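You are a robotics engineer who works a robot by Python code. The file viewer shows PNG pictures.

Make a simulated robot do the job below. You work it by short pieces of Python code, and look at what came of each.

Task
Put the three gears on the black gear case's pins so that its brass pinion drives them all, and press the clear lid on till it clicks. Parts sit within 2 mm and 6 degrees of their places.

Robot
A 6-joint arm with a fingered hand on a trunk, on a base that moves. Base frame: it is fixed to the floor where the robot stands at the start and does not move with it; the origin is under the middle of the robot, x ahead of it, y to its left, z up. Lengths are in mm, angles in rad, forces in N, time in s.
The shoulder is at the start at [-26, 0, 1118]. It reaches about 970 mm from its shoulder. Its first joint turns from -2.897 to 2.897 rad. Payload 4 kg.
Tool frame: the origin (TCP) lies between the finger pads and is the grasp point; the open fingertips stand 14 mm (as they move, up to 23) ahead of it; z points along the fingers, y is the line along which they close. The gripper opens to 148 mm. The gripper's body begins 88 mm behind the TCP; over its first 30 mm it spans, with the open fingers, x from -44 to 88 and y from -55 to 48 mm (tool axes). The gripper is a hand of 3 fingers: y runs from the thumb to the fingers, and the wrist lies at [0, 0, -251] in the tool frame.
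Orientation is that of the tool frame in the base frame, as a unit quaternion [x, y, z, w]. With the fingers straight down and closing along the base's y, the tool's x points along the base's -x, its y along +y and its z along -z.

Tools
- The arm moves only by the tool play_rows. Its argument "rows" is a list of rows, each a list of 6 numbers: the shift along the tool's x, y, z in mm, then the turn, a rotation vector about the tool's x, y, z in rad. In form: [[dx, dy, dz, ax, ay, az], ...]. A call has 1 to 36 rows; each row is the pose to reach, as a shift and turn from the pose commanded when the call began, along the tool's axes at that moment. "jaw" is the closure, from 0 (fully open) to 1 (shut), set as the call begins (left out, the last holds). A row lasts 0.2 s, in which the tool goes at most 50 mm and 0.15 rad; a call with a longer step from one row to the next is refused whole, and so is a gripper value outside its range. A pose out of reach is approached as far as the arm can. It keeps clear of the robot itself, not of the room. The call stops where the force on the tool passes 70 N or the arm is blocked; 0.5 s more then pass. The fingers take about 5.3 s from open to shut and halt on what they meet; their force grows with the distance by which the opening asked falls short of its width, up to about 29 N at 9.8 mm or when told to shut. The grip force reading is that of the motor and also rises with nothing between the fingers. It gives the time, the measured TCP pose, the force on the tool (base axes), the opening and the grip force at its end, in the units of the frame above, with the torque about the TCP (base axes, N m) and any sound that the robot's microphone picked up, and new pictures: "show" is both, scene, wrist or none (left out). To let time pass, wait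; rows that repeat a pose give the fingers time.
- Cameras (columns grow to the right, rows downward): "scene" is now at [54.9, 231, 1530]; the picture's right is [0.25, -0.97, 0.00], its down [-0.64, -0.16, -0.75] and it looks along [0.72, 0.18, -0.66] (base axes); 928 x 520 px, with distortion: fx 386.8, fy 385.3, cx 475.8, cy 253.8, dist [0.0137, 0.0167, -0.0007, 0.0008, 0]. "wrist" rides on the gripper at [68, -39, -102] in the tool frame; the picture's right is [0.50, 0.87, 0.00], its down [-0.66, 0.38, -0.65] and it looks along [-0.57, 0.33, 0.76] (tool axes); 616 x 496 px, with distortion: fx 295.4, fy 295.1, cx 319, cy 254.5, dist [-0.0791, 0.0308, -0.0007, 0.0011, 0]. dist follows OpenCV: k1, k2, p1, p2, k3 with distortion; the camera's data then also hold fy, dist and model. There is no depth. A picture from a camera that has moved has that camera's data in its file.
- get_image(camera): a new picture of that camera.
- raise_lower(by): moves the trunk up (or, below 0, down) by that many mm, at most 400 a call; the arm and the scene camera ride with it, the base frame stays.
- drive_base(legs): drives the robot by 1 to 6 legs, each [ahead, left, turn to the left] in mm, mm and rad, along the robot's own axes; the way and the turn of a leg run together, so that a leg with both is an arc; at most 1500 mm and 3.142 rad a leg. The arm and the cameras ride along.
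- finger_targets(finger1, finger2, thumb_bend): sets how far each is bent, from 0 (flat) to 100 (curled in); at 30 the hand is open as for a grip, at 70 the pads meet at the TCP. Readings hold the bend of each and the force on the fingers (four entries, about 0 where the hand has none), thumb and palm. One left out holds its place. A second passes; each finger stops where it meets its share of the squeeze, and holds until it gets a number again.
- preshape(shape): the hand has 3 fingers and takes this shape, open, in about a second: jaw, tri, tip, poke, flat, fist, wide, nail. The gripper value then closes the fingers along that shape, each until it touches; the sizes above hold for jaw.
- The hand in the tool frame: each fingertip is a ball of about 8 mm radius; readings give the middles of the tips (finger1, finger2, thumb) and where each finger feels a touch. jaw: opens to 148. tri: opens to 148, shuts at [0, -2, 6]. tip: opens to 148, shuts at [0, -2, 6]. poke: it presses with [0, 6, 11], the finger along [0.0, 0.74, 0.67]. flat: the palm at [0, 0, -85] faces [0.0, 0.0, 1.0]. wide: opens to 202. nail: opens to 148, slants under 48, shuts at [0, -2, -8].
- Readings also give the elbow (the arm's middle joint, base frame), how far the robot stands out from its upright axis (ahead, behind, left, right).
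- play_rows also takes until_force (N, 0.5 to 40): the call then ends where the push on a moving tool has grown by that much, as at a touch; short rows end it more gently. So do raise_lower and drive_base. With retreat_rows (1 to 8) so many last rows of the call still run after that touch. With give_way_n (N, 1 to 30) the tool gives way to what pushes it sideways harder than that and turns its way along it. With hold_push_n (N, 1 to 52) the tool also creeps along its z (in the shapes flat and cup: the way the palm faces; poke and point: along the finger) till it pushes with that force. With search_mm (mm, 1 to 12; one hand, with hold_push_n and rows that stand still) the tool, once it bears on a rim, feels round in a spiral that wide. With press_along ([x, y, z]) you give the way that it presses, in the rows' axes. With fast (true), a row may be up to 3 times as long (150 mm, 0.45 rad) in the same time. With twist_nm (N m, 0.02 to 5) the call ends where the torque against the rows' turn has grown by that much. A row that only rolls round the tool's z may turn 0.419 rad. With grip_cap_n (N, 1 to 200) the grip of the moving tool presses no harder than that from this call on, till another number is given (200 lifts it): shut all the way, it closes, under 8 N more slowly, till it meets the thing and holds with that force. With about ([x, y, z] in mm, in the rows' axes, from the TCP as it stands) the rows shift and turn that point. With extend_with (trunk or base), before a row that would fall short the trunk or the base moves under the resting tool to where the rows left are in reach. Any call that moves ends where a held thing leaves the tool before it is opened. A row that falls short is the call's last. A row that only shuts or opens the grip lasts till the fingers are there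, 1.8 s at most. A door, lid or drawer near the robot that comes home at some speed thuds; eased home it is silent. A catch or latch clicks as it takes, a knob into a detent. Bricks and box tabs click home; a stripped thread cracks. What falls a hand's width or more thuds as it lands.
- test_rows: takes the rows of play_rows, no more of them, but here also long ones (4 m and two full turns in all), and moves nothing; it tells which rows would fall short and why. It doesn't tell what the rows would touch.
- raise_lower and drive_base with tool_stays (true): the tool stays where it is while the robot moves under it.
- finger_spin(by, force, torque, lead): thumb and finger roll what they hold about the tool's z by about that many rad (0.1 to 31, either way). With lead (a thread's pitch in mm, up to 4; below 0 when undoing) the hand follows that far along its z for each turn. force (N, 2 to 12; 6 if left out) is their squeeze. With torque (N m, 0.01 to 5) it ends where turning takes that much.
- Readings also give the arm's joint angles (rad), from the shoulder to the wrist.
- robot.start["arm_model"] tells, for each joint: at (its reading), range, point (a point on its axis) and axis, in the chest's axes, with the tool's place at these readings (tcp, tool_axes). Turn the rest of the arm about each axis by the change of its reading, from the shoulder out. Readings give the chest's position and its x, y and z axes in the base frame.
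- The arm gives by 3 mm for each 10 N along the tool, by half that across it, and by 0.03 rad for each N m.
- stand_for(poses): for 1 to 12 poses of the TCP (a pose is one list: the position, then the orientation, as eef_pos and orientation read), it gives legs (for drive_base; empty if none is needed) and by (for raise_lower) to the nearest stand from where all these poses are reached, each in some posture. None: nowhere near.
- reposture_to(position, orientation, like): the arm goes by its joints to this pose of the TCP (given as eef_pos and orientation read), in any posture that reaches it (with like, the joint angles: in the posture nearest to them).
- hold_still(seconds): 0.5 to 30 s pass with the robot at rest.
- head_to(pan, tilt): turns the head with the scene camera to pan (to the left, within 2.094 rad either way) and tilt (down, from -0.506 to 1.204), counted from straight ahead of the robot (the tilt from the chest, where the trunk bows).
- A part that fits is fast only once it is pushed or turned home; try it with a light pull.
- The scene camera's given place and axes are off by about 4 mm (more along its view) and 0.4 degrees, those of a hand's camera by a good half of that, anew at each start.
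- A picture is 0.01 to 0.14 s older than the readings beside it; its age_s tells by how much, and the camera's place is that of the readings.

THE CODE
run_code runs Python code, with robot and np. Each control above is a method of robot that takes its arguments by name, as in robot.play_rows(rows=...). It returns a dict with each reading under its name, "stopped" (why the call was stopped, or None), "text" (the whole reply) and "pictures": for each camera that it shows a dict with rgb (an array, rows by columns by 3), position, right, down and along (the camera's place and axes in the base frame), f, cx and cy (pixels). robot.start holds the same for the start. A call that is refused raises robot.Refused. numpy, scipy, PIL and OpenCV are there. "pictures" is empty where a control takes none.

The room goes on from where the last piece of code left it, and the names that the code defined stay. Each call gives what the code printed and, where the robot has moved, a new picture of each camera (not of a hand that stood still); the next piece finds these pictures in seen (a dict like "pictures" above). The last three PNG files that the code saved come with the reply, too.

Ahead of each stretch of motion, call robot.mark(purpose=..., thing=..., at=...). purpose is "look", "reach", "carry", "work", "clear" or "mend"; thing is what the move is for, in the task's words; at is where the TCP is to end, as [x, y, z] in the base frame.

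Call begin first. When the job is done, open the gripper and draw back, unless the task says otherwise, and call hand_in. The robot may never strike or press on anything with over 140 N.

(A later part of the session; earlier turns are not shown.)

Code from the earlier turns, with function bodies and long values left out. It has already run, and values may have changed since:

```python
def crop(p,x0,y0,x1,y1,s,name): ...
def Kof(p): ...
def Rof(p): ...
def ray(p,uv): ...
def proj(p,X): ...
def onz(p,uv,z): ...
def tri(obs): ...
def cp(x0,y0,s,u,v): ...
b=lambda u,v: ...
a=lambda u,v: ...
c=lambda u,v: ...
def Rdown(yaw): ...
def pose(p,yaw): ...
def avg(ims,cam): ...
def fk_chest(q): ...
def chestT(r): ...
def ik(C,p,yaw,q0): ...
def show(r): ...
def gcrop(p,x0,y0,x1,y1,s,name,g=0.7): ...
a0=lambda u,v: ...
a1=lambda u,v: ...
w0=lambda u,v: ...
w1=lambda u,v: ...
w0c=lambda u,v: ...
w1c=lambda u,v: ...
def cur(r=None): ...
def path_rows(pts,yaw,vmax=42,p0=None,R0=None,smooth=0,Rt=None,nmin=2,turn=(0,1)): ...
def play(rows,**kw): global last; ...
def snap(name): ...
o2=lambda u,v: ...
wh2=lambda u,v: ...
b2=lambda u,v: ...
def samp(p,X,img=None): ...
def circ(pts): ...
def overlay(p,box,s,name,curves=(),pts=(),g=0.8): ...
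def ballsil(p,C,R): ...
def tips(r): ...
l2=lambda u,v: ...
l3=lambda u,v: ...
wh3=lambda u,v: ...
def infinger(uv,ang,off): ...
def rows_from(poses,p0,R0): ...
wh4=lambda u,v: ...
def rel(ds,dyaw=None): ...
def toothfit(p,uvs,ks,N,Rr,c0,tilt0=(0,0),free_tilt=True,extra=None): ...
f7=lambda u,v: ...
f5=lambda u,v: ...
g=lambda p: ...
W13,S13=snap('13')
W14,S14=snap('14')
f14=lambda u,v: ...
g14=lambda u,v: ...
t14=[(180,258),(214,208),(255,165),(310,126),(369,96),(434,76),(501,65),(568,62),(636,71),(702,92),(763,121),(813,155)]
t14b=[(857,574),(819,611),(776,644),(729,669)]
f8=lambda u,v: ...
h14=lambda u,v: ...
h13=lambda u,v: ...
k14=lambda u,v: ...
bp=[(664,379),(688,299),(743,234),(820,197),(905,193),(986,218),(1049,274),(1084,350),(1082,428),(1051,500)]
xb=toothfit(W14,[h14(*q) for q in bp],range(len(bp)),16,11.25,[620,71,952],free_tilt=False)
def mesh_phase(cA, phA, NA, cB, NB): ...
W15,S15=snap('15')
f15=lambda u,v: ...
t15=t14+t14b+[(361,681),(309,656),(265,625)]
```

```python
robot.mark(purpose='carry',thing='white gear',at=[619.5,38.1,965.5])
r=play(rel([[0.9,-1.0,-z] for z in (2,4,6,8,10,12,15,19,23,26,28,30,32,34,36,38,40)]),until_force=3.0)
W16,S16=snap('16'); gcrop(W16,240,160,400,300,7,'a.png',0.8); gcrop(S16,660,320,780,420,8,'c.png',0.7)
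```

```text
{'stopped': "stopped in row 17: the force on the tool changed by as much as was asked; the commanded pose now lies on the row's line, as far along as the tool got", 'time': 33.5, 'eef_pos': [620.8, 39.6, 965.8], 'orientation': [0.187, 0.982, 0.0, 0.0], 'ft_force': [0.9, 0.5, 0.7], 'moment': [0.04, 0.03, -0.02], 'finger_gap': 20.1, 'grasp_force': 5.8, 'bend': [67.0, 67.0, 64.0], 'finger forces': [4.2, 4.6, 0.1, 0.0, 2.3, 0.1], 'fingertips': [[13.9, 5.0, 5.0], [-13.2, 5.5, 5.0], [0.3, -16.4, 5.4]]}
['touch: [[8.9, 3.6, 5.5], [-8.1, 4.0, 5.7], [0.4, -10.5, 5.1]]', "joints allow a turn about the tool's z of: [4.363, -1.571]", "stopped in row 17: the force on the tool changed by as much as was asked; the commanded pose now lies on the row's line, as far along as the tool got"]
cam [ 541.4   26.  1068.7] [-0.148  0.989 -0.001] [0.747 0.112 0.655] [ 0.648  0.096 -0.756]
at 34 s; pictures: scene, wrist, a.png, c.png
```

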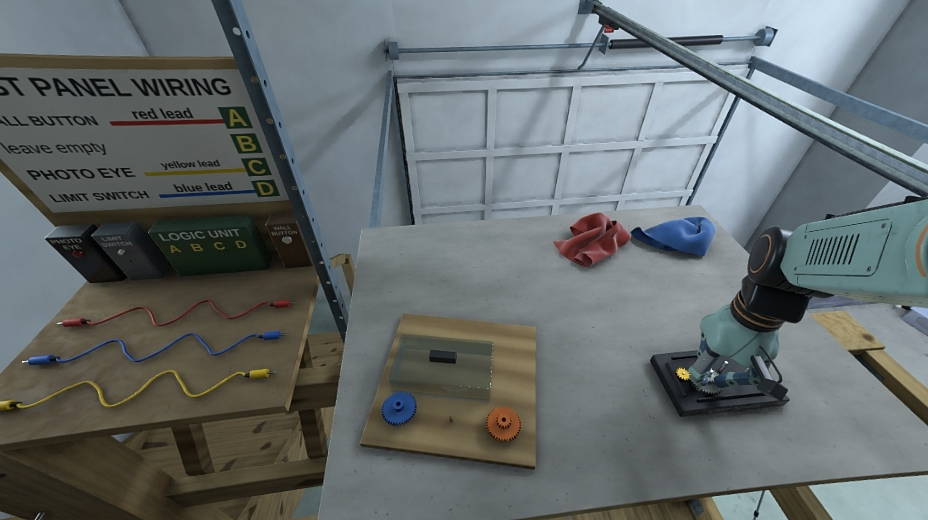

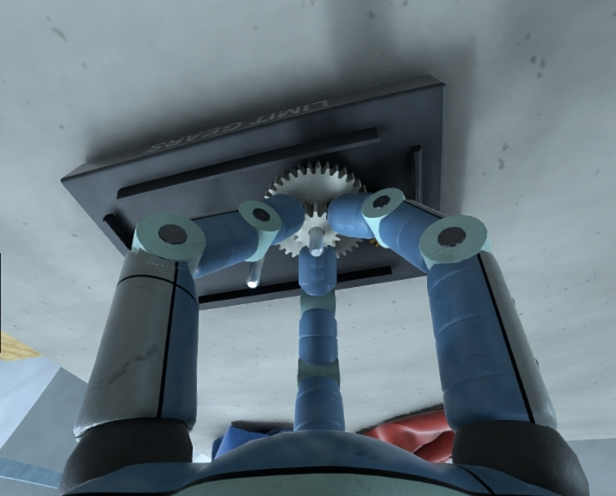

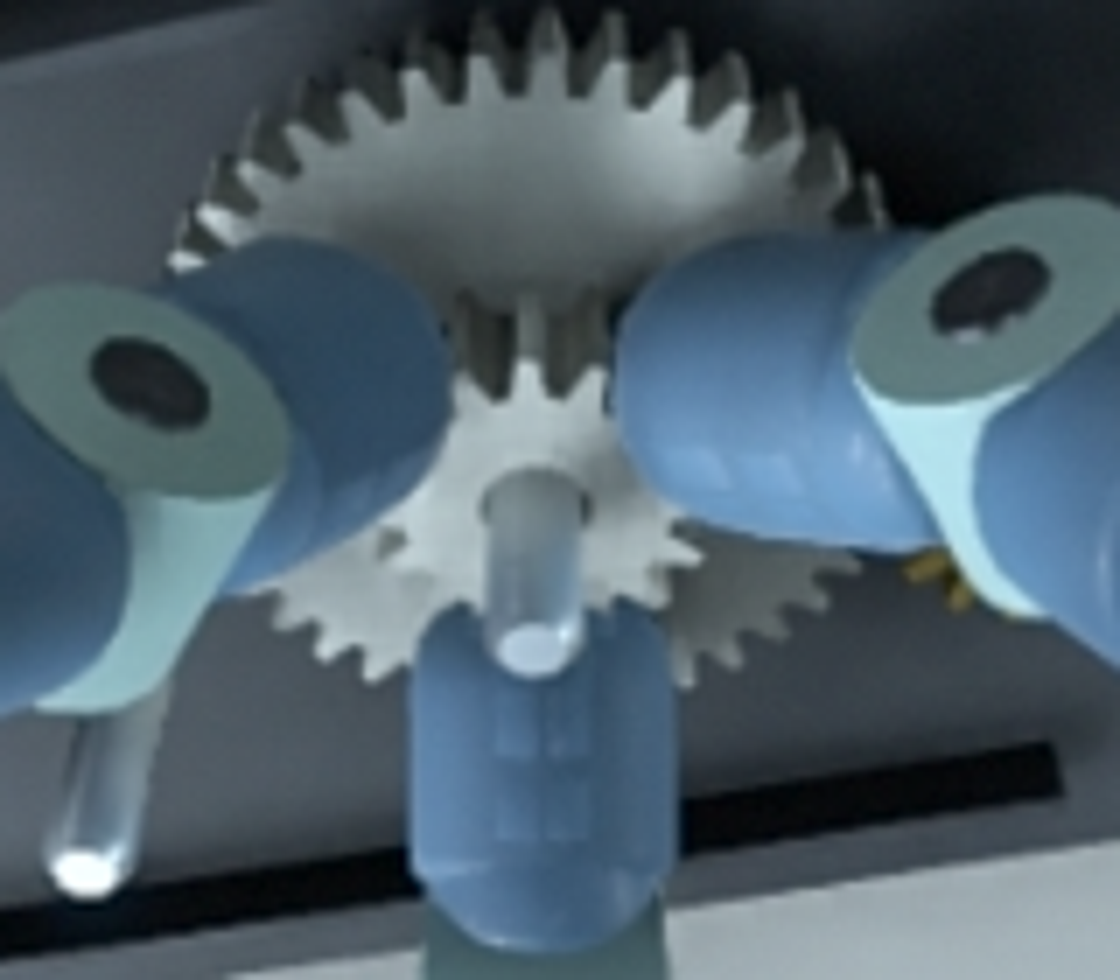

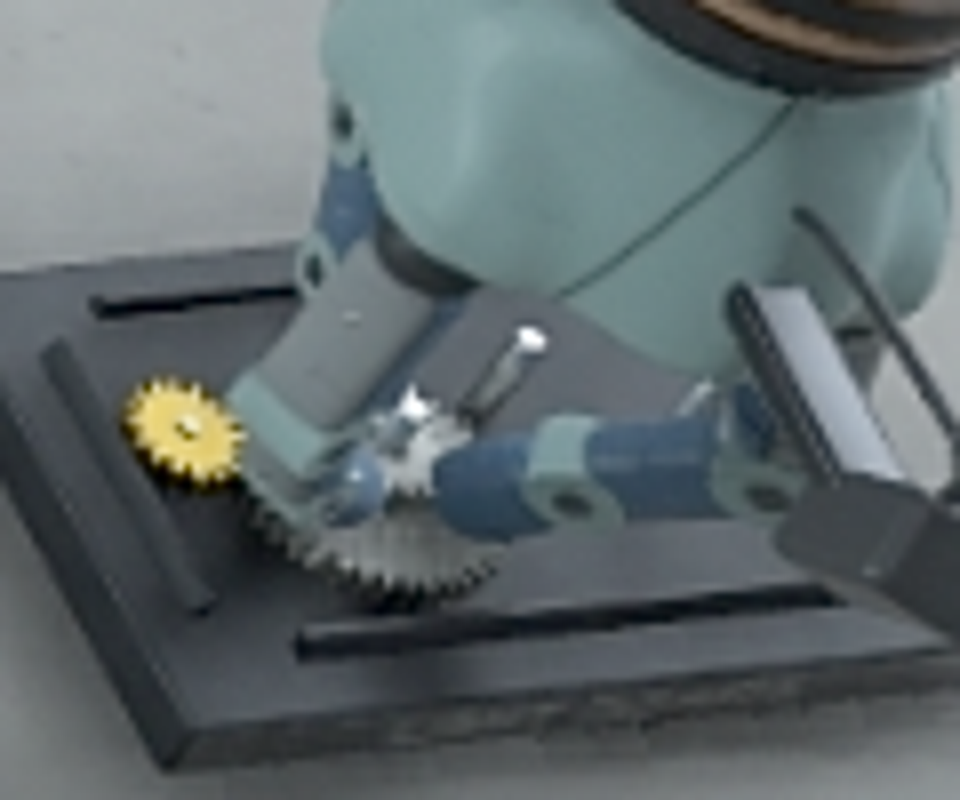

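```python
robot.mark(purpose='clear',thing='white gear',at=[620,39,1010])
r=play([[0]*6],jaw=0.79)
r=play(rel([[0,0,z] for z in (4,14,30,44)]))
W17,S17=snap('17'); gcrop(W17,240,125,420,275,6,'a.png',0.8); gcrop(S17,660,320,780,420,8,'c.png',0.7)
```

```text
{'stopped': None, 'time': 34.5, 'eef_pos': [620.7, 39.7, 965.9], 'orientation': [0.186, 0.983, -0.001, 0.0], 'ft_force': [-0.3, 0.1, 0.4], 'moment': [-0.02, 0.01, -0.03], 'finger_gap': 28.8, 'grasp_force': 0.1, 'bend': [65.0, 64.0, 62.0], 'finger forces': [0.2, 0.2, 0.0, 0.0, 0.0, 0.0], 'fingertips': [[16.8, 8.0, 4.6], [-18.0, 8.2, 4.8], [0.2, -21.1, 5.4]]}
['mean force: [-0.04, -0.07, 0.87]', "joints allow a turn about the tool's z of: [4.363, -1.571]"]
{'stopped': None, 'time': 35.8, 'eef_pos': [621.5, 39.1, 1010.1], 'orientation': [0.186, 0.982, -0.001, 0.0], 'ft_force': [0.4, -0.1, -0.3], 'moment': [-0.01, -0.01, 0.0], 'finger_gap': 32.0, 'grasp_force': 0.2, 'bend': [62.0, 62.0, 61.0], 'finger forces': [0.0, 0.0, 0.0, 0.0, 0.0, 0.0], 'fingertips': [[20.4, 10.8, 5.7], [-19.8, 12.6, 6.3], [0.2, -24.4, 6.3]]}
["joints allow a turn about the tool's z of: [4.189, -1.571]"]
cam [ 542.6   24.9 1111.3] [-0.148  0.989  0.   ] [0.748 0.112 0.654] [ 0.647  0.097 -0.756]
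at 36 s; pictures: scene, wrist, a.png, c.png
```

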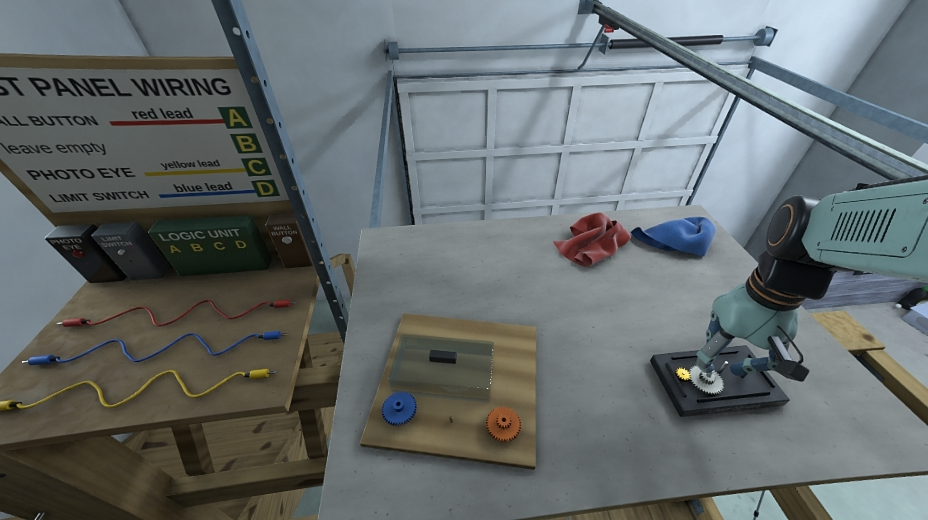

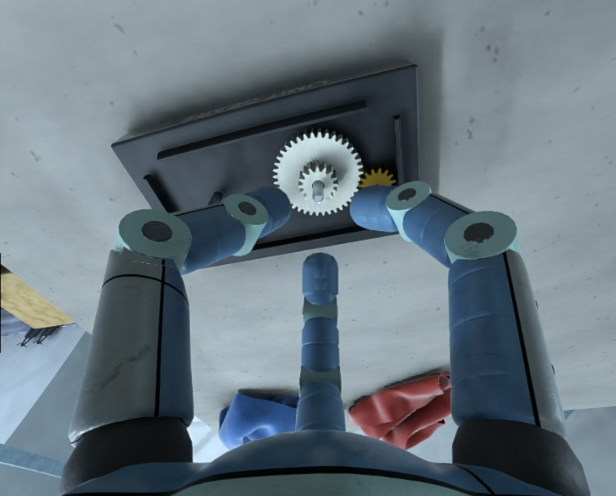

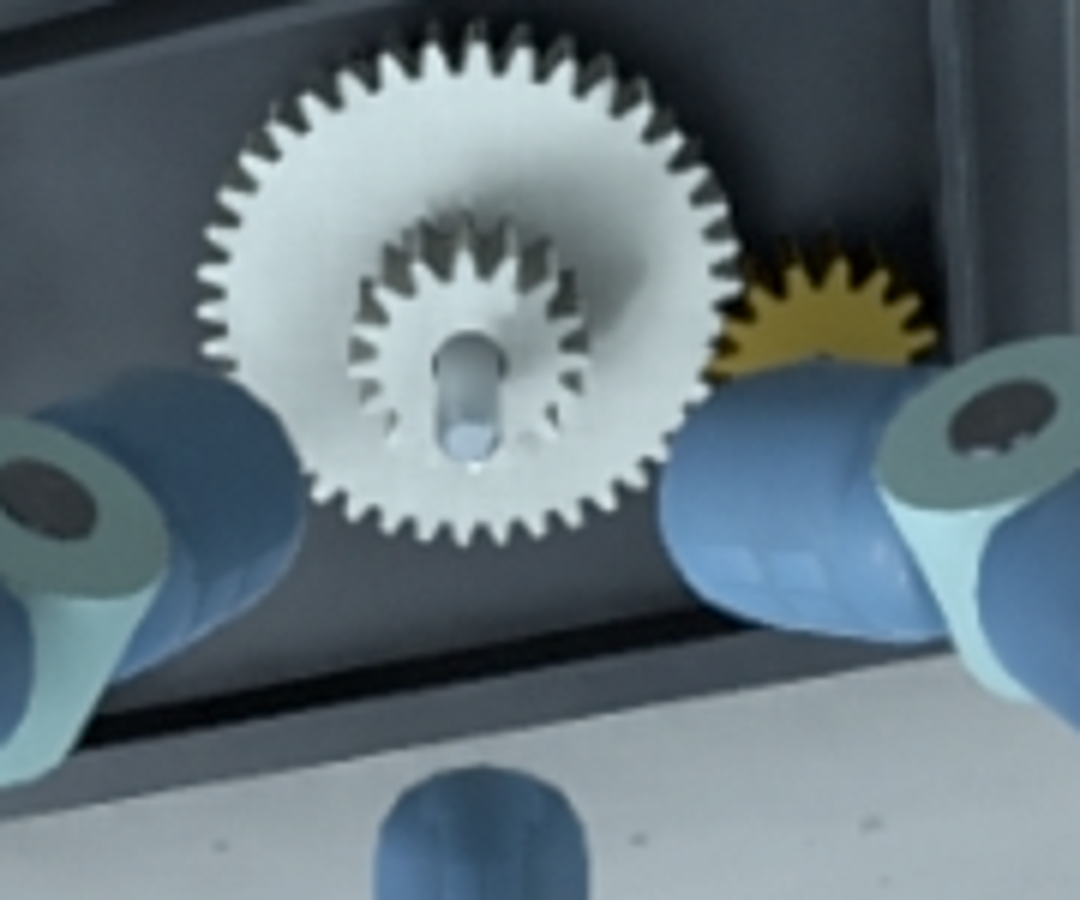

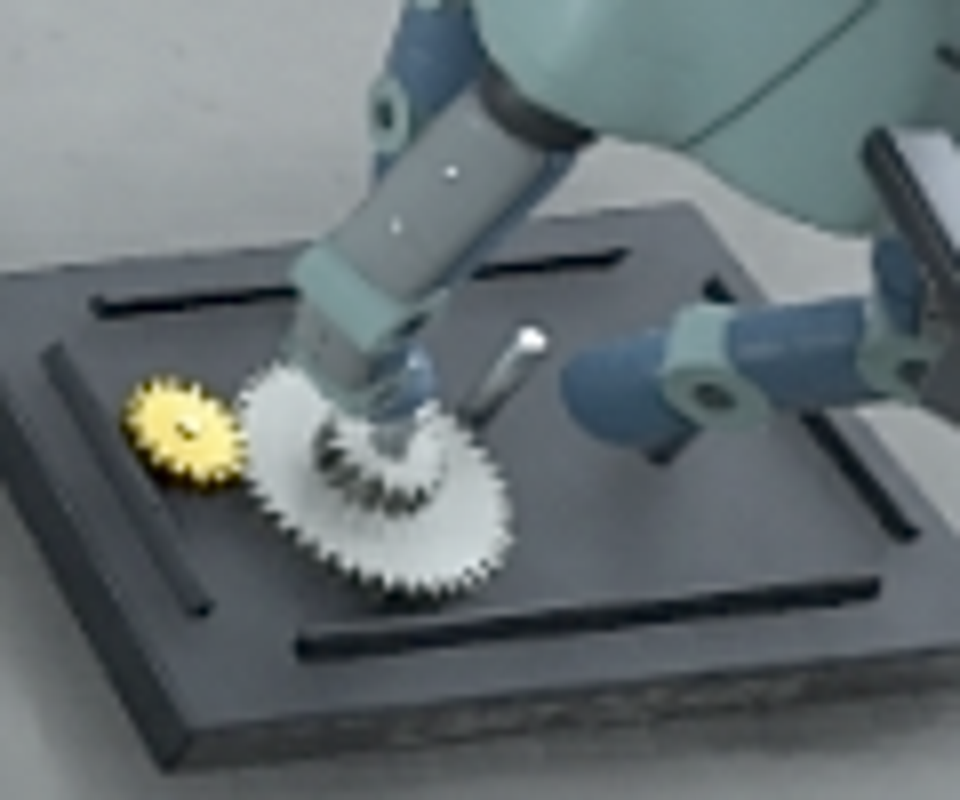

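```python
f17=lambda u,v:cp(240,125,6,u,v)
t17=[(200,349),(196,311),(196,271),(205,230),(219,191),(240,155),(268,123),(301,94),(340,71),(383,53),(430,43),(477,40),(525,45),(571,60),(613,80),(650,104),(681,134),(707,169),(726,206),(738,246),(742,288)]
xw=toothfit(W17,[f17(*q) for q in t17],range(len(t17)),40,26.25,[620,37,952])
s17=[(362,407),(351,370),(355,330),(376,291),(415,262),(464,249),(514,257),(556,283),(581,320),(590,361),(580,401),(556,436)]
xws=toothfit(W17,[f17(*q) for q in s17],range(len(s17)),16,11.4,[620,37,962],free_tilt=False)
print(tri([(W17,f17(469,441)),(W16,g14(534,649)),(W13,h13(141,521))]),tri([(W16,g14(85,874)),(W14,k14(833,518))]))
robot.mark(purpose='reach',thing='orange gear',at=[462,345,965])
r=play(path_rows([[466,325,1015],[461.8,345.3,982]],0.85,vmax=45,smooth=40,turn=(0,0.95)),jaw=0.79)
W18,S18=snap('18'); gcrop(W18,240,140,400,280,7,'a.png',0.8)
```

```text
centre [619.054  35.552 954.139] phase deg 6.7 tilt deg [ 0.111 -0.04 ] rms px 0.138
centre [621.255  35.973 959.486] phase deg 10.87 tilt deg [0. 0.] rms px 0.238
(array([620.135,  36.143, 975.82 ]), [0.35, 0.27, 0.2]) (array([642.22 ,  10.479, 976.964]), [0.29, 0.29])
{'stopped': None, 'time': 39.0, 'eef_pos': [463.3, 344.5, 982.1], 'orientation': [-0.41, 0.912, 0.002, 0.001], 'ft_force': [0.0, 0.2, -0.8], 'moment': [0.01, -0.01, 0.02], 'finger_gap': 31.9, 'grasp_force': 0.1, 'bend': [62.0, 62.0, 61.0], 'finger forces': [0.0, 0.0, 0.0, 0.1, 0.1, 0.0], 'fingertips': [[21.9, 12.6, 5.7], [-20.7, 10.9, 5.3], [0.2, -24.4, 6.3]]}
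["joints allow a turn about the tool's z of: [4.712, -1.222]"]
cam [ 446.3  267.3 1083.1] [-0.98   0.199  0.   ] [0.15  0.739 0.656] [ 0.131  0.643 -0.754]
at 39 s; pictures: scene, wrist, a.png
```

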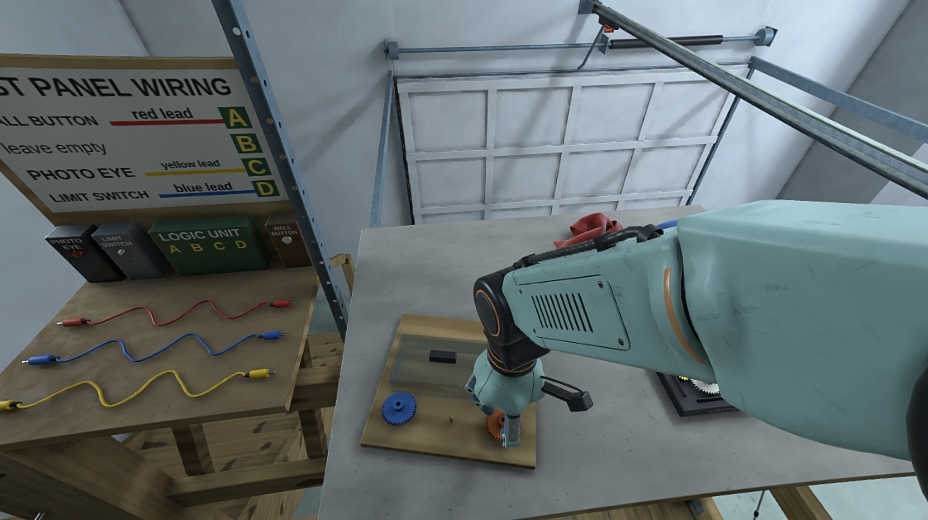

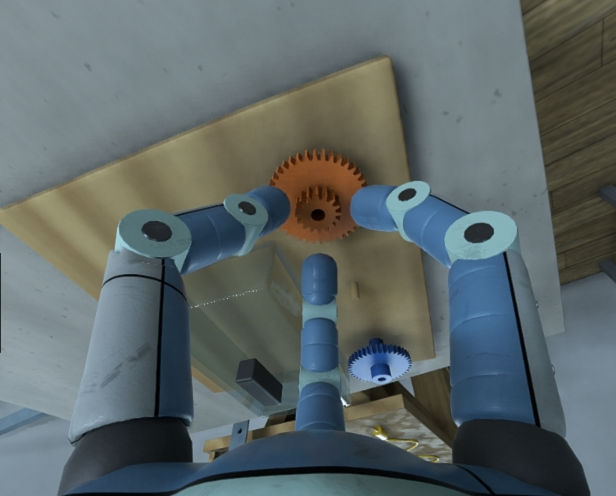

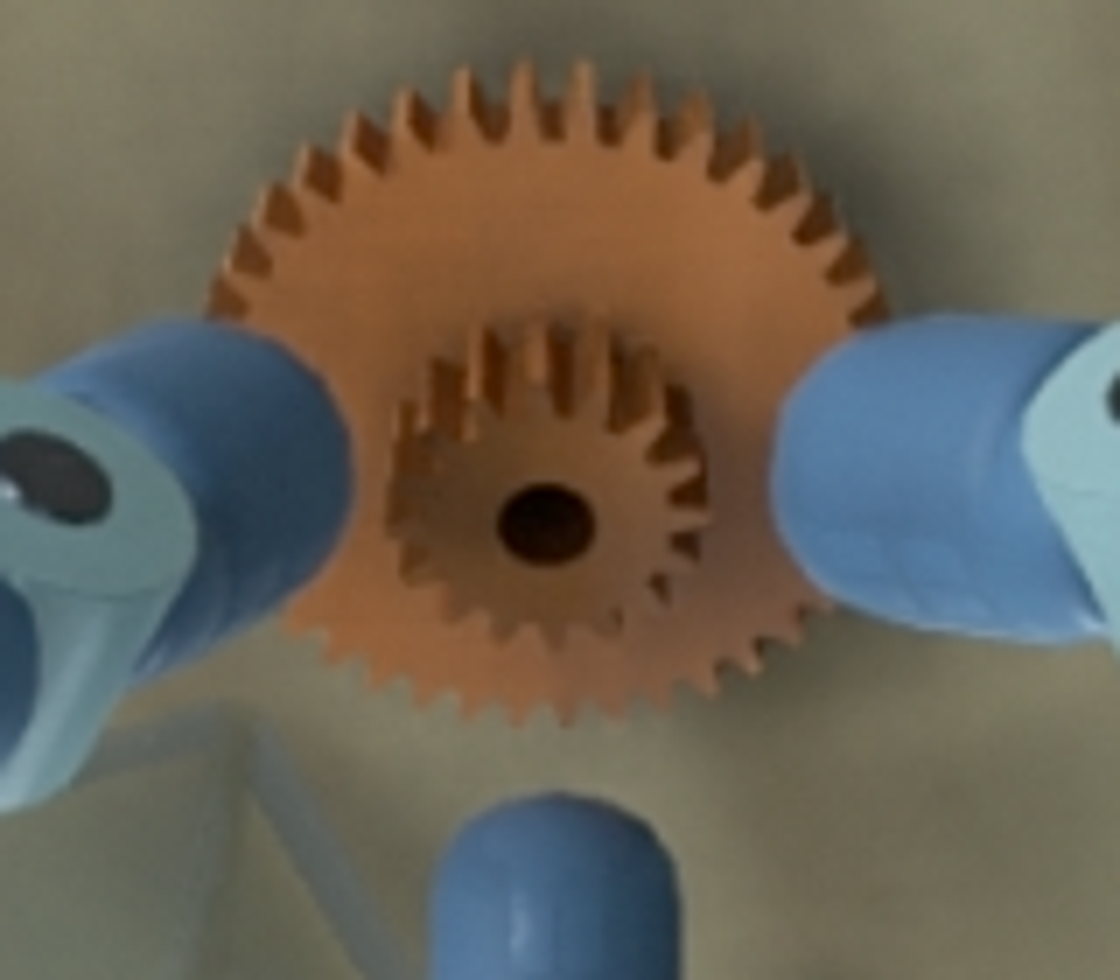

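```python
f18=lambda u,v:cp(240,140,7,u,v)
t18=[(222,273),(252,225),(293,184),(341,150),(396,122),(457,106),(521,100),(584,101),(647,110),(705,131),(756,159),(802,195),(839,238),(868,288)]
t18b=[(797,643),(757,673),(712,696),(664,713),(616,724),(566,728),(517,726),(469,720),(421,708),(375,689),(330,662),(290,629)]
for k0 in (19,20,21): xo=toothfit(W18,[f18(*q) for q in t18+t18b],list(range(14))+list(range(k0,k0+12)),40,26.25,[463,344,952],extra=[(f18(546,524),10,3)])
xg=toothfit(W15,[g14(*q) for q in t15],list(range(12))+[20,21,22,23,30,31,32],40,26.25,[620,37,989],extra=[(g14(541,518),10,3)])
held_cam=(xg[:3]-W15['position'])@Rof(W15); print('held in cam',held_cam,'-> here',W18['position']+Rof(W18)@held_cam)
gcrop(W18,335,270,425,395,8,'a.png',0.7)
```

```text
centre [465.333 343.639 953.681] phase deg 0.93 tilt deg [-1.708 -8.62 ] rms px 3.193
centre [464.084 344.304 952.788] phase deg 5.51 tilt deg [-0.631 -4.198] rms px 1.632
centre [462.745 344.716 952.514] phase deg 1.14 tilt deg [0.391 0.434] rms px 0.339
centre [618.085  38.234 989.11 ] phase deg 4.65 tilt deg [-1.401  0.837] rms px 0.265
held in cam [ -1.105 -15.979 138.742] -> here [463.085 344.518 967.941]
at 39 s; pictures: a.png
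```

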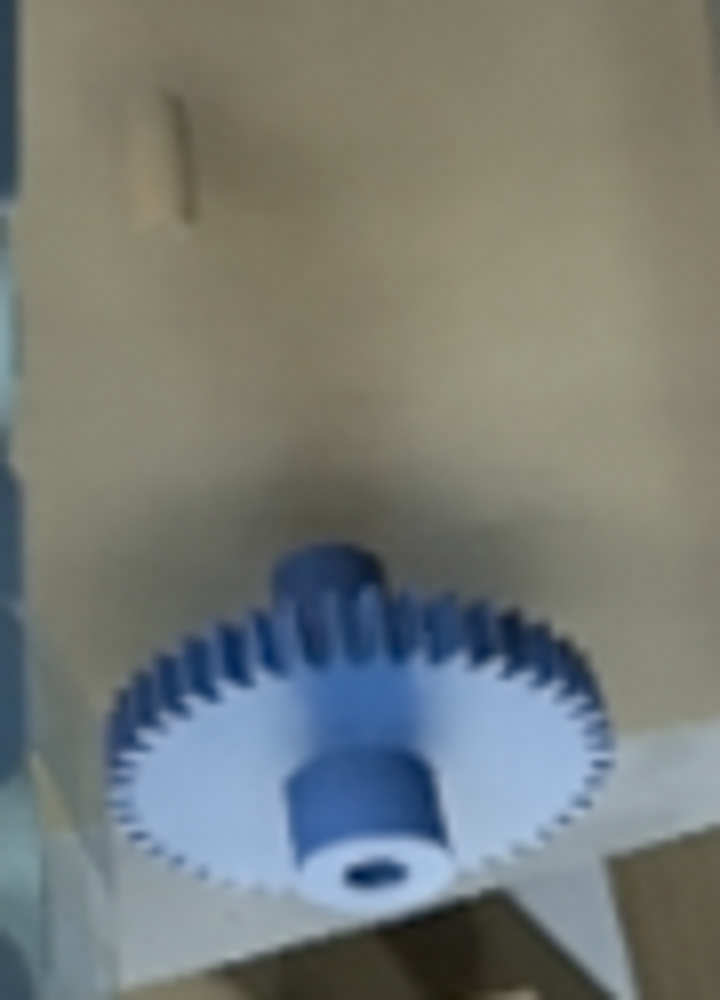

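```python
robot.mark(purpose='reach',thing='orange gear',at=[462.6,345,966])
r=play(rel([[-0.7,0.5,-z] for z in (4,9,12,13)]))
r=play([[0]*6]*5,hold_push_n=5)
W19,S19=snap('19'); gcrop(W19,240,160,400,300,7,'a.png',0.8)
r=play([[0]*6]*4,hold_push_n=6,jaw=1.0,grip_cap_n=7)
W20,S20=snap('20'); gcrop(W20,240,160,400,300,7,'b.png',0.8)
```

```text
{'stopped': None, 'time': 40.0, 'eef_pos': [461.4, 345.7, 968.7], 'orientation': [-0.41, 0.912, 0.002, 0.001], 'ft_force': [0.3, 0.6, 0.1], 'moment': [-0.02, 0.0, 0.0], 'finger_gap': 31.9, 'grasp_force': 0.0, 'bend': [62.0, 62.0, 61.0], 'finger forces': [0.0, 0.1, 0.1, 0.0, 0.0, 0.0], 'fingertips': [[21.9, 12.6, 5.7], [-20.7, 10.9, 5.3], [0.2, -24.4, 6.3]]}
["joints allow a turn about the tool's z of: [4.712, -1.222]"]
{'stopped': None, 'time': 41.2, 'eef_pos': [462.1, 347.0, 967.1], 'orientation': [-0.41, 0.912, 0.001, 0.002], 'ft_force': [0.6, -0.6, 5.0], 'moment': [-0.04, -0.09, -0.01], 'finger_gap': 30.9, 'grasp_force': 0.1, 'bend': [62.0, 62.0, 62.0], 'finger forces': [0.0, 2.1, 0.0, 0.0, 3.1, 0.0], 'fingertips': [[21.9, 12.6, 5.7], [-20.0, 11.4, 6.0], [0.2, -24.4, 6.3]]}
['mean force: [0.04, -0.1, 3.4]', 'touch: [-, [-16.3, 15.3, 14.6], [2.6, -25.2, 15.2]]', "joints allow a turn about the tool's z of: [4.712, -1.222]"]
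cam [ 444.4  268.7 1067.5] [-0.98   0.2   -0.003] [0.149 0.738 0.658] [ 0.133  0.644 -0.753]
{'stopped': None, 'time': 43.2, 'eef_pos': [463.7, 346.4, 966.2], 'orientation': [-0.41, 0.912, 0.001, 0.003], 'ft_force': [1.6, -0.6, 4.4], 'moment': [-0.01, -0.06, -0.01], 'finger_gap': 21.5, 'grasp_force': 7.1, 'bend': [67.0, 68.0, 64.0], 'finger forces': [1.7, 8.1, 0.0, 0.0, 8.4, 0.0], 'fingertips': [[14.3, 8.1, 3.4], [-10.7, 6.9, 5.0], [0.1, -16.2, 4.7]]}
['mean force: [1.12, 0.47, 4.44]', 'touch: [[8.2, 3.5, 3.9], [-7.0, 3.7, 7.2], [0.3, -13.4, 7.8]]', "joints allow a turn about the tool's z of: [4.712, -1.222]"]
cam [ 447.5  269.1 1068.2] [-0.98   0.201 -0.002] [0.15  0.739 0.657] [ 0.133  0.643 -0.754]
at 43 s; pictures: scene, wrist, a.png, b.png
```

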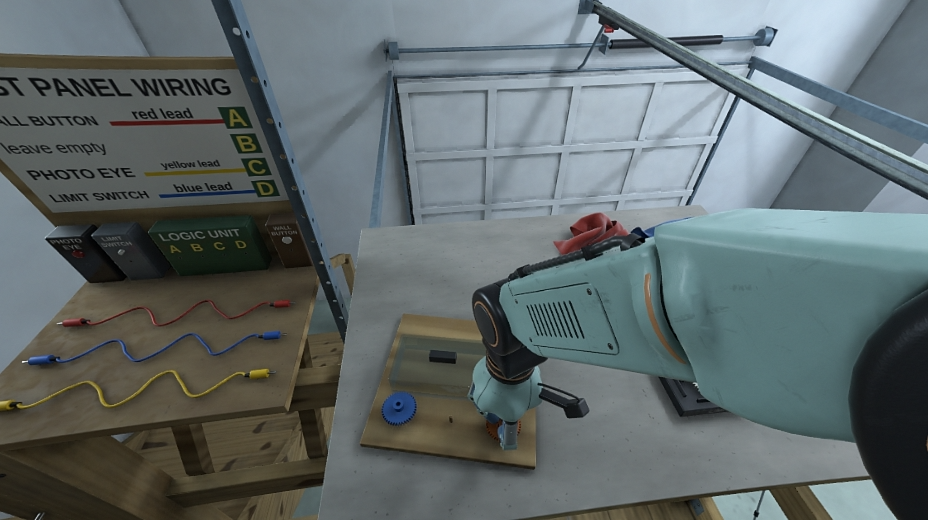

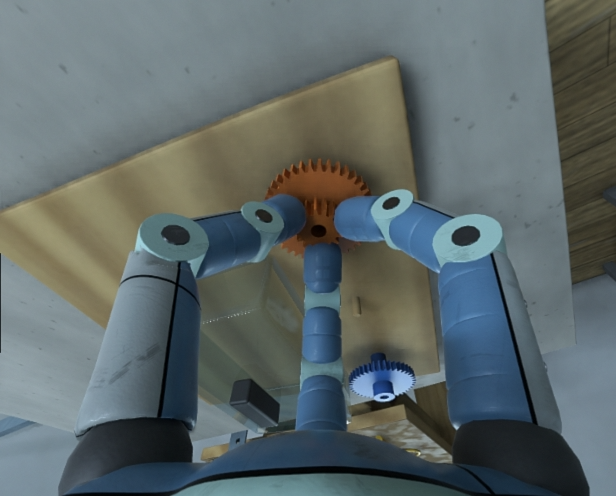

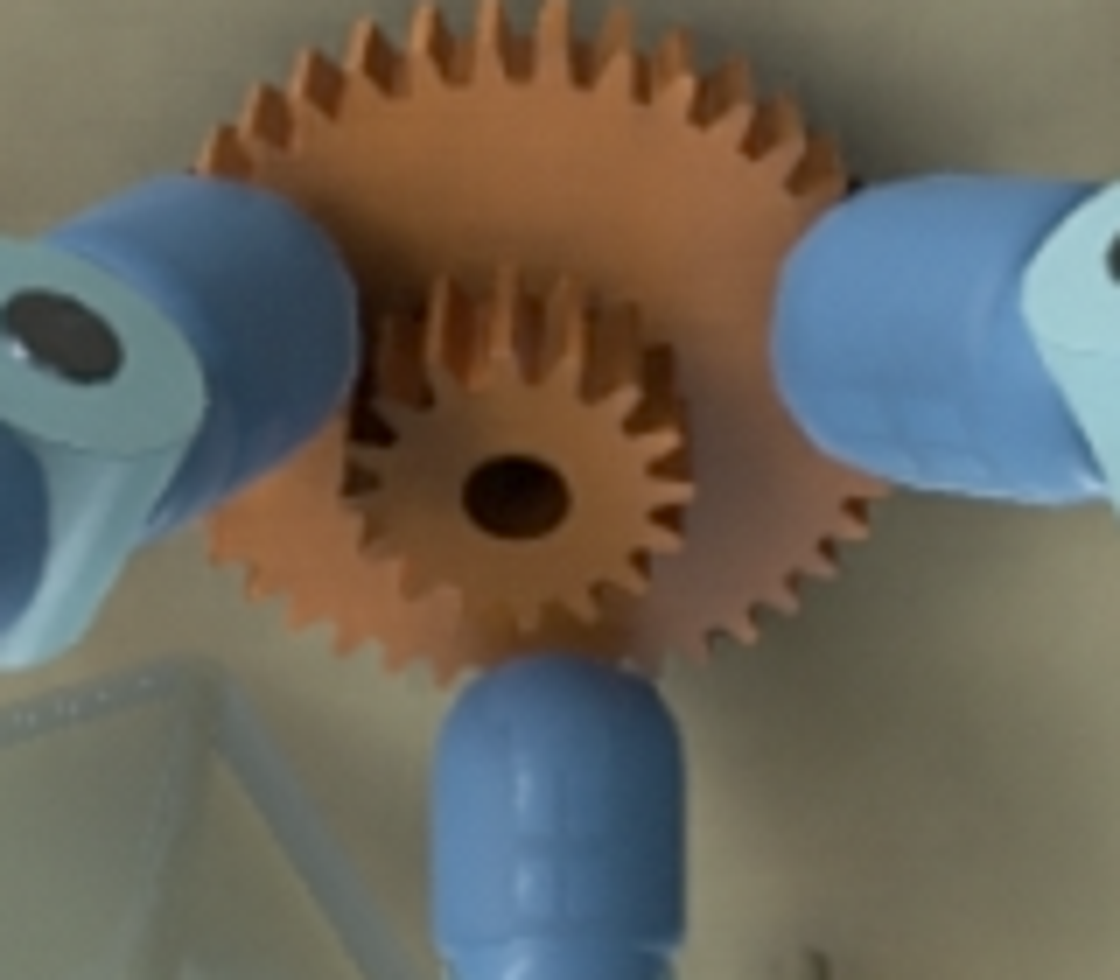

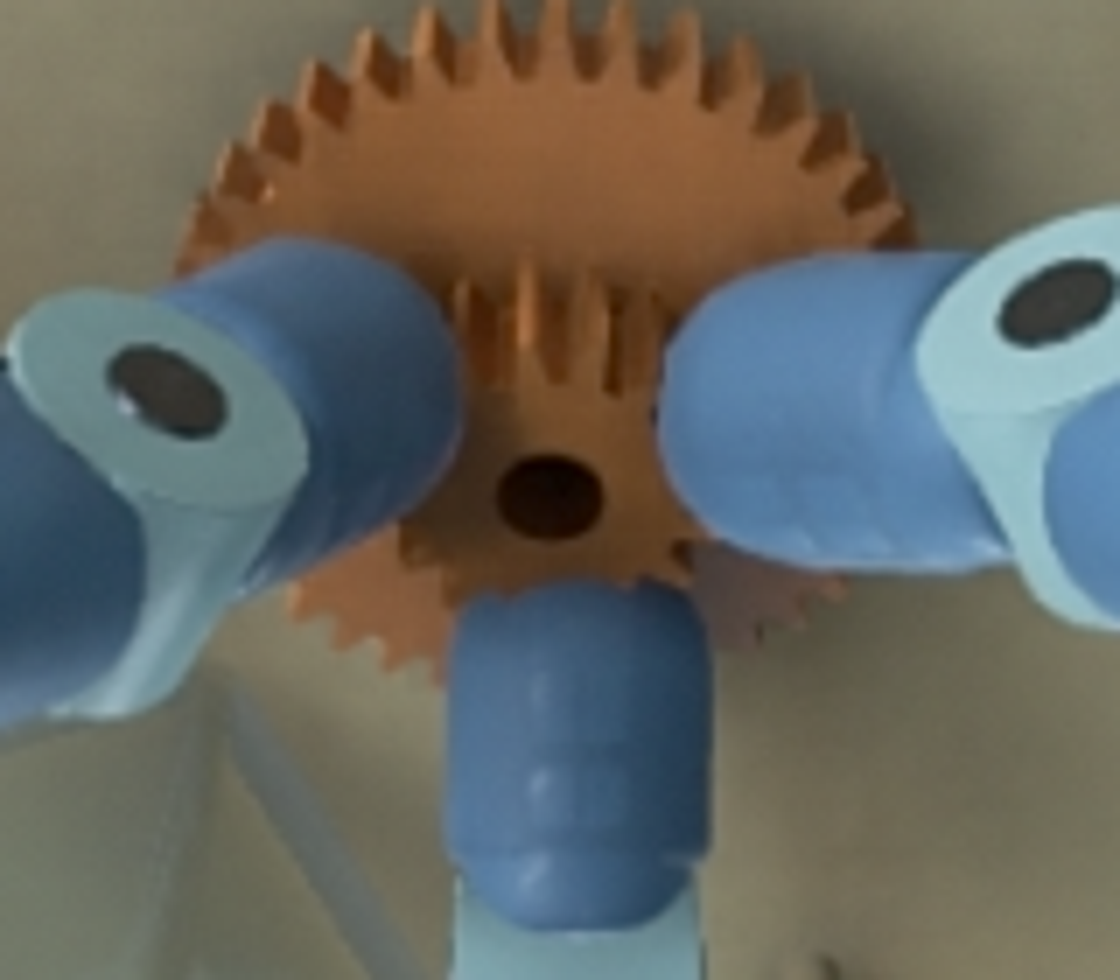

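```python
robot.mark(purpose='carry',thing='orange gear',at=[464,346,1005])
r=play(rel([[1.0,0.3,z] for z in (2,5,9,13,17,22,29,39)]))
W21,S21=snap('21'); gcrop(W21,240,150,400,290,7,'b.png',0.7)
```

```text
{'stopped': None, 'time': 45.3, 'eef_pos': [462.7, 346.2, 1001.6], 'orientation': [-0.409, 0.913, 0.001, 0.002], 'ft_force': [-1.0, -0.4, -0.4], 'moment': [-0.03, 0.05, 0.01], 'finger_gap': 20.5, 'grasp_force': 3.5, 'bend': [65.0, 67.0, 65.0], 'finger forces': [0.0, 2.3, 0.1, 0.0, 2.4, 0.0], 'fingertips': [[16.0, 8.8, 4.0], [-12.4, 7.2, 5.4], [-0.4, -17.1, 6.3]]}
['touch: [-, [-7.4, 4.1, 6.1], [-0.1, -10.9, 6.1]]', "joints allow a turn about the tool's z of: [4.712, -1.222]"]
cam [ 446.   267.5 1105.1] [-0.98   0.201 -0.   ] [0.151 0.738 0.657] [ 0.132  0.644 -0.754]
at 45 s; pictures: scene, wrist, b.png
```

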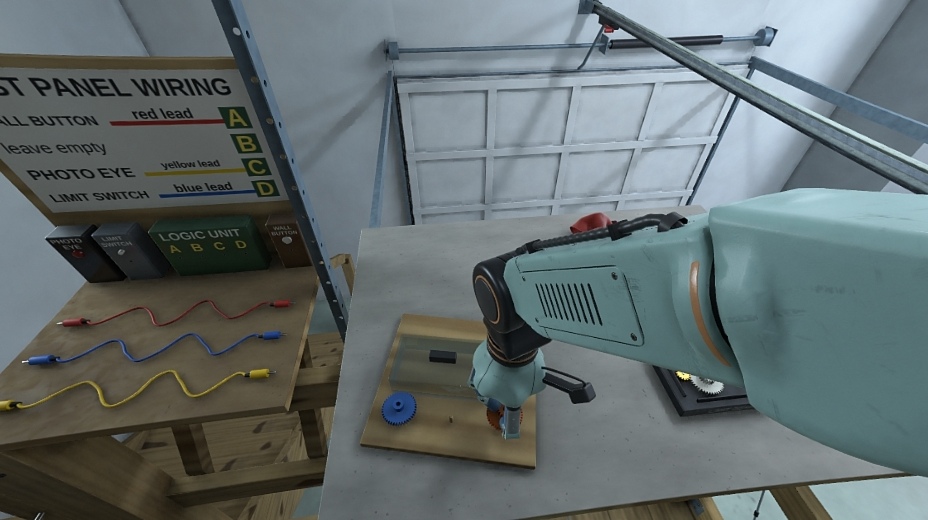

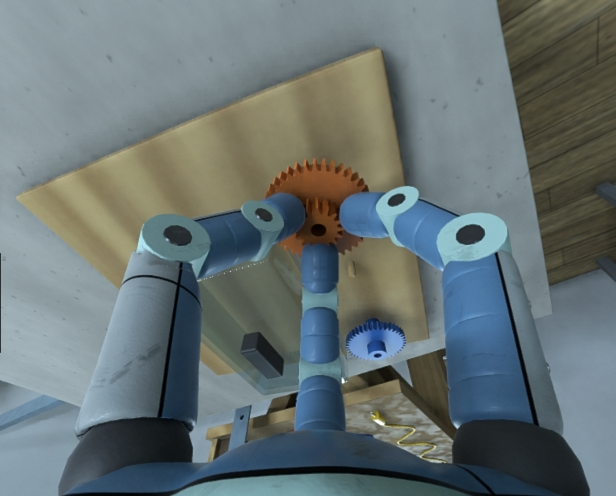

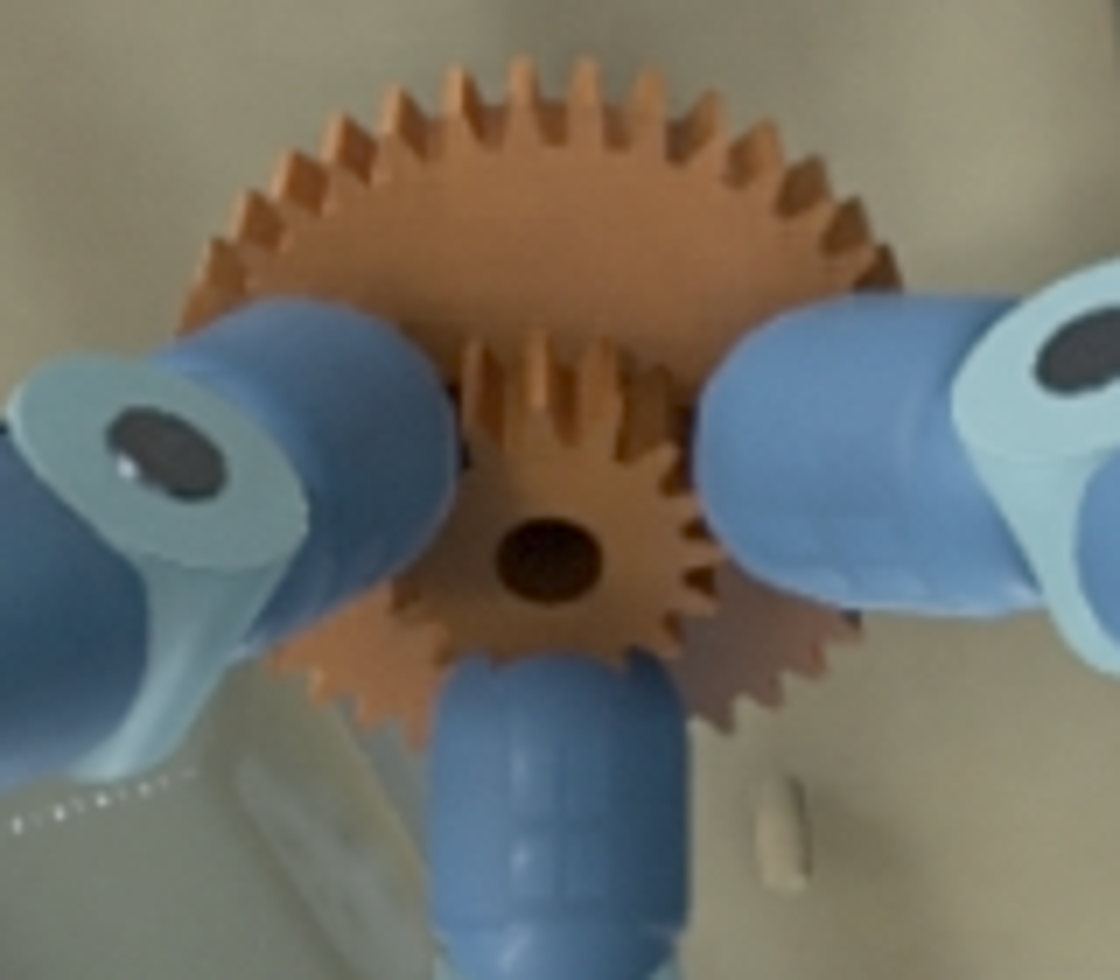

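```python
robot.mark(purpose='mend',thing='orange gear',at=[463,346,1002])
r=play([[0]*6],jaw=1.0,grip_cap_n=8)
W22,S22=snap('22'); gcrop(W22,240,150,400,290,7,'b.png',0.7)
```

```text
{'stopped': None, 'time': 45.9, 'eef_pos': [462.2, 346.1, 1001.7], 'orientation': [-0.409, 0.913, 0.001, 0.002], 'ft_force': [0.2, -0.6, -0.3], 'moment': [0.03, 0.02, -0.02], 'finger_gap': 18.8, 'grasp_force': 4.0, 'bend': [66.0, 67.0, 65.0], 'finger forces': [0.0, 2.9, 0.1, 0.0, 3.1, 0.1], 'fingertips': [[14.9, 8.5, 3.3], [-11.5, 7.5, 6.0], [0.5, -16.0, 5.6]]}
['mean force: [0.08, 0.28, -0.14]', 'touch: [-, [-6.9, 3.7, 5.9], [0.2, -9.9, 5.9]]', "joints allow a turn about the tool's z of: [4.712, -1.222]"]
cam [ 445.8  268.2 1104.8] [-0.98   0.201  0.   ] [0.152 0.738 0.657] [ 0.132  0.644 -0.754]
at 46 s; pictures: scene, wrist, b.png
```

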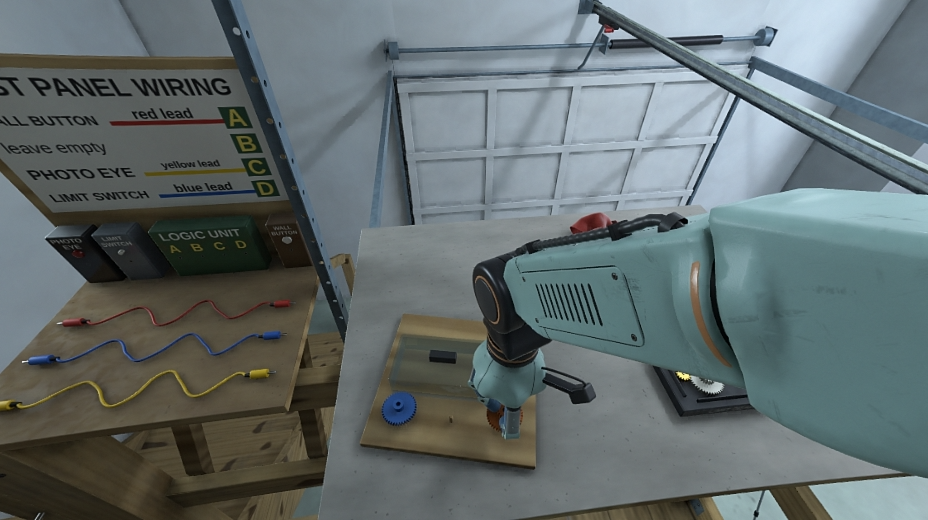

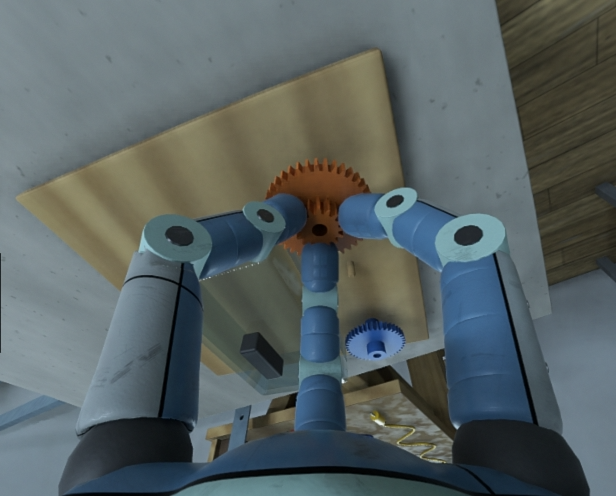

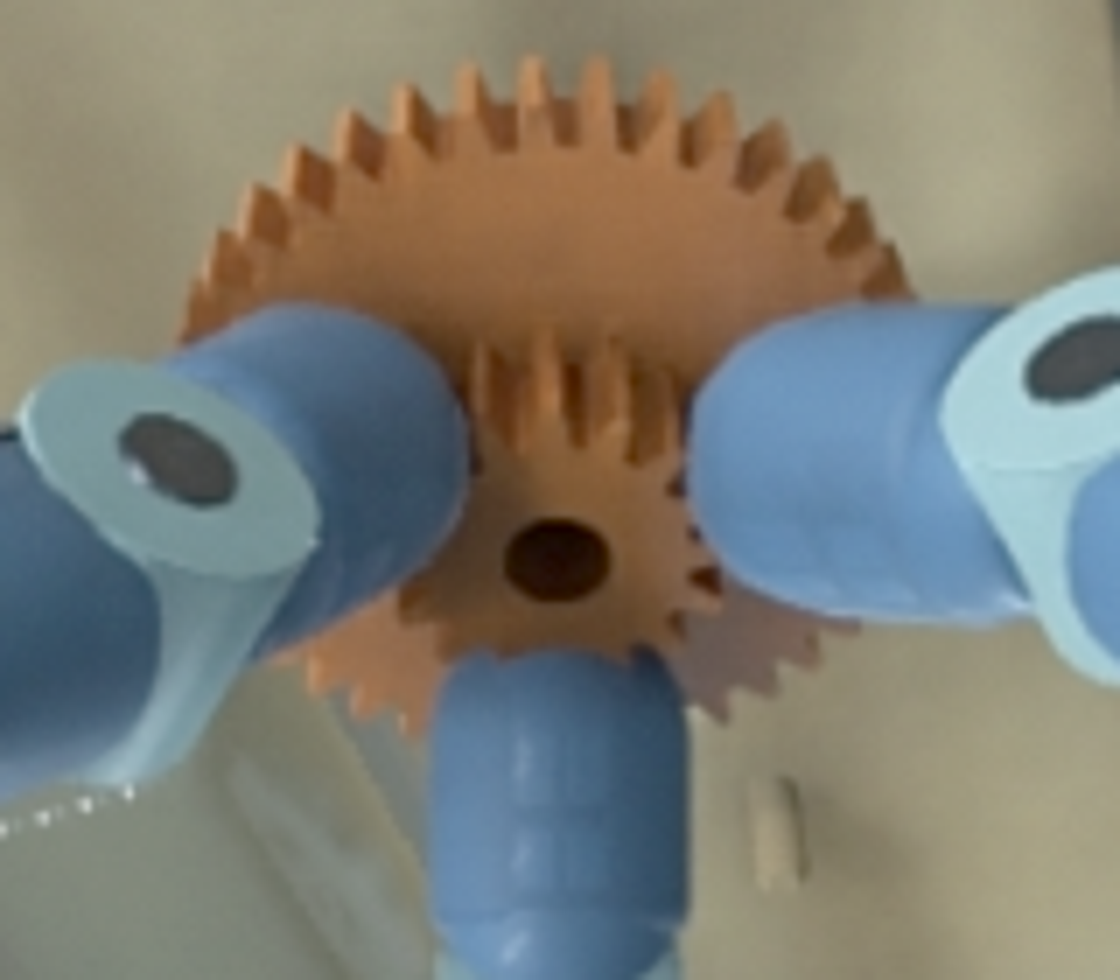

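```python
r=robot.finger_targets(finger1=69); last=r; show(r); print(r.get('touch'))
W23,S23=snap('23'); gcrop(W23,240,150,400,290,7,'b.png',0.7)
```

```text
{'stopped': None, 'time': 46.8, 'eef_pos': [462.2, 346.1, 1001.7], 'orientation': [-0.409, 0.913, 0.001, 0.002], 'ft_force': [-0.7, 0.6, -0.4], 'moment': [-0.03, -0.02, 0.06], 'finger_gap': 12.7, 'grasp_force': 4.6, 'bend': [66.0, 67.0, 65.0], 'finger forces': [1.4, 3.7, 0.1, 0.0, 3.7, 0.1], 'fingertips': [[13.5, 8.2, 5.3], [-11.5, 7.5, 6.0], [-0.3, -16.8, 6.5]]}
[[6.2, 5.2, 7.2], [-6.7, 3.5, 6.0], [-1.3, -10.4, 7.1]]
cam [ 445.9  268.2 1104.8] [-0.98   0.201  0.   ] [0.152 0.738 0.657] [ 0.132  0.644 -0.754]
at 47 s; pictures: scene, wrist, b.png
```

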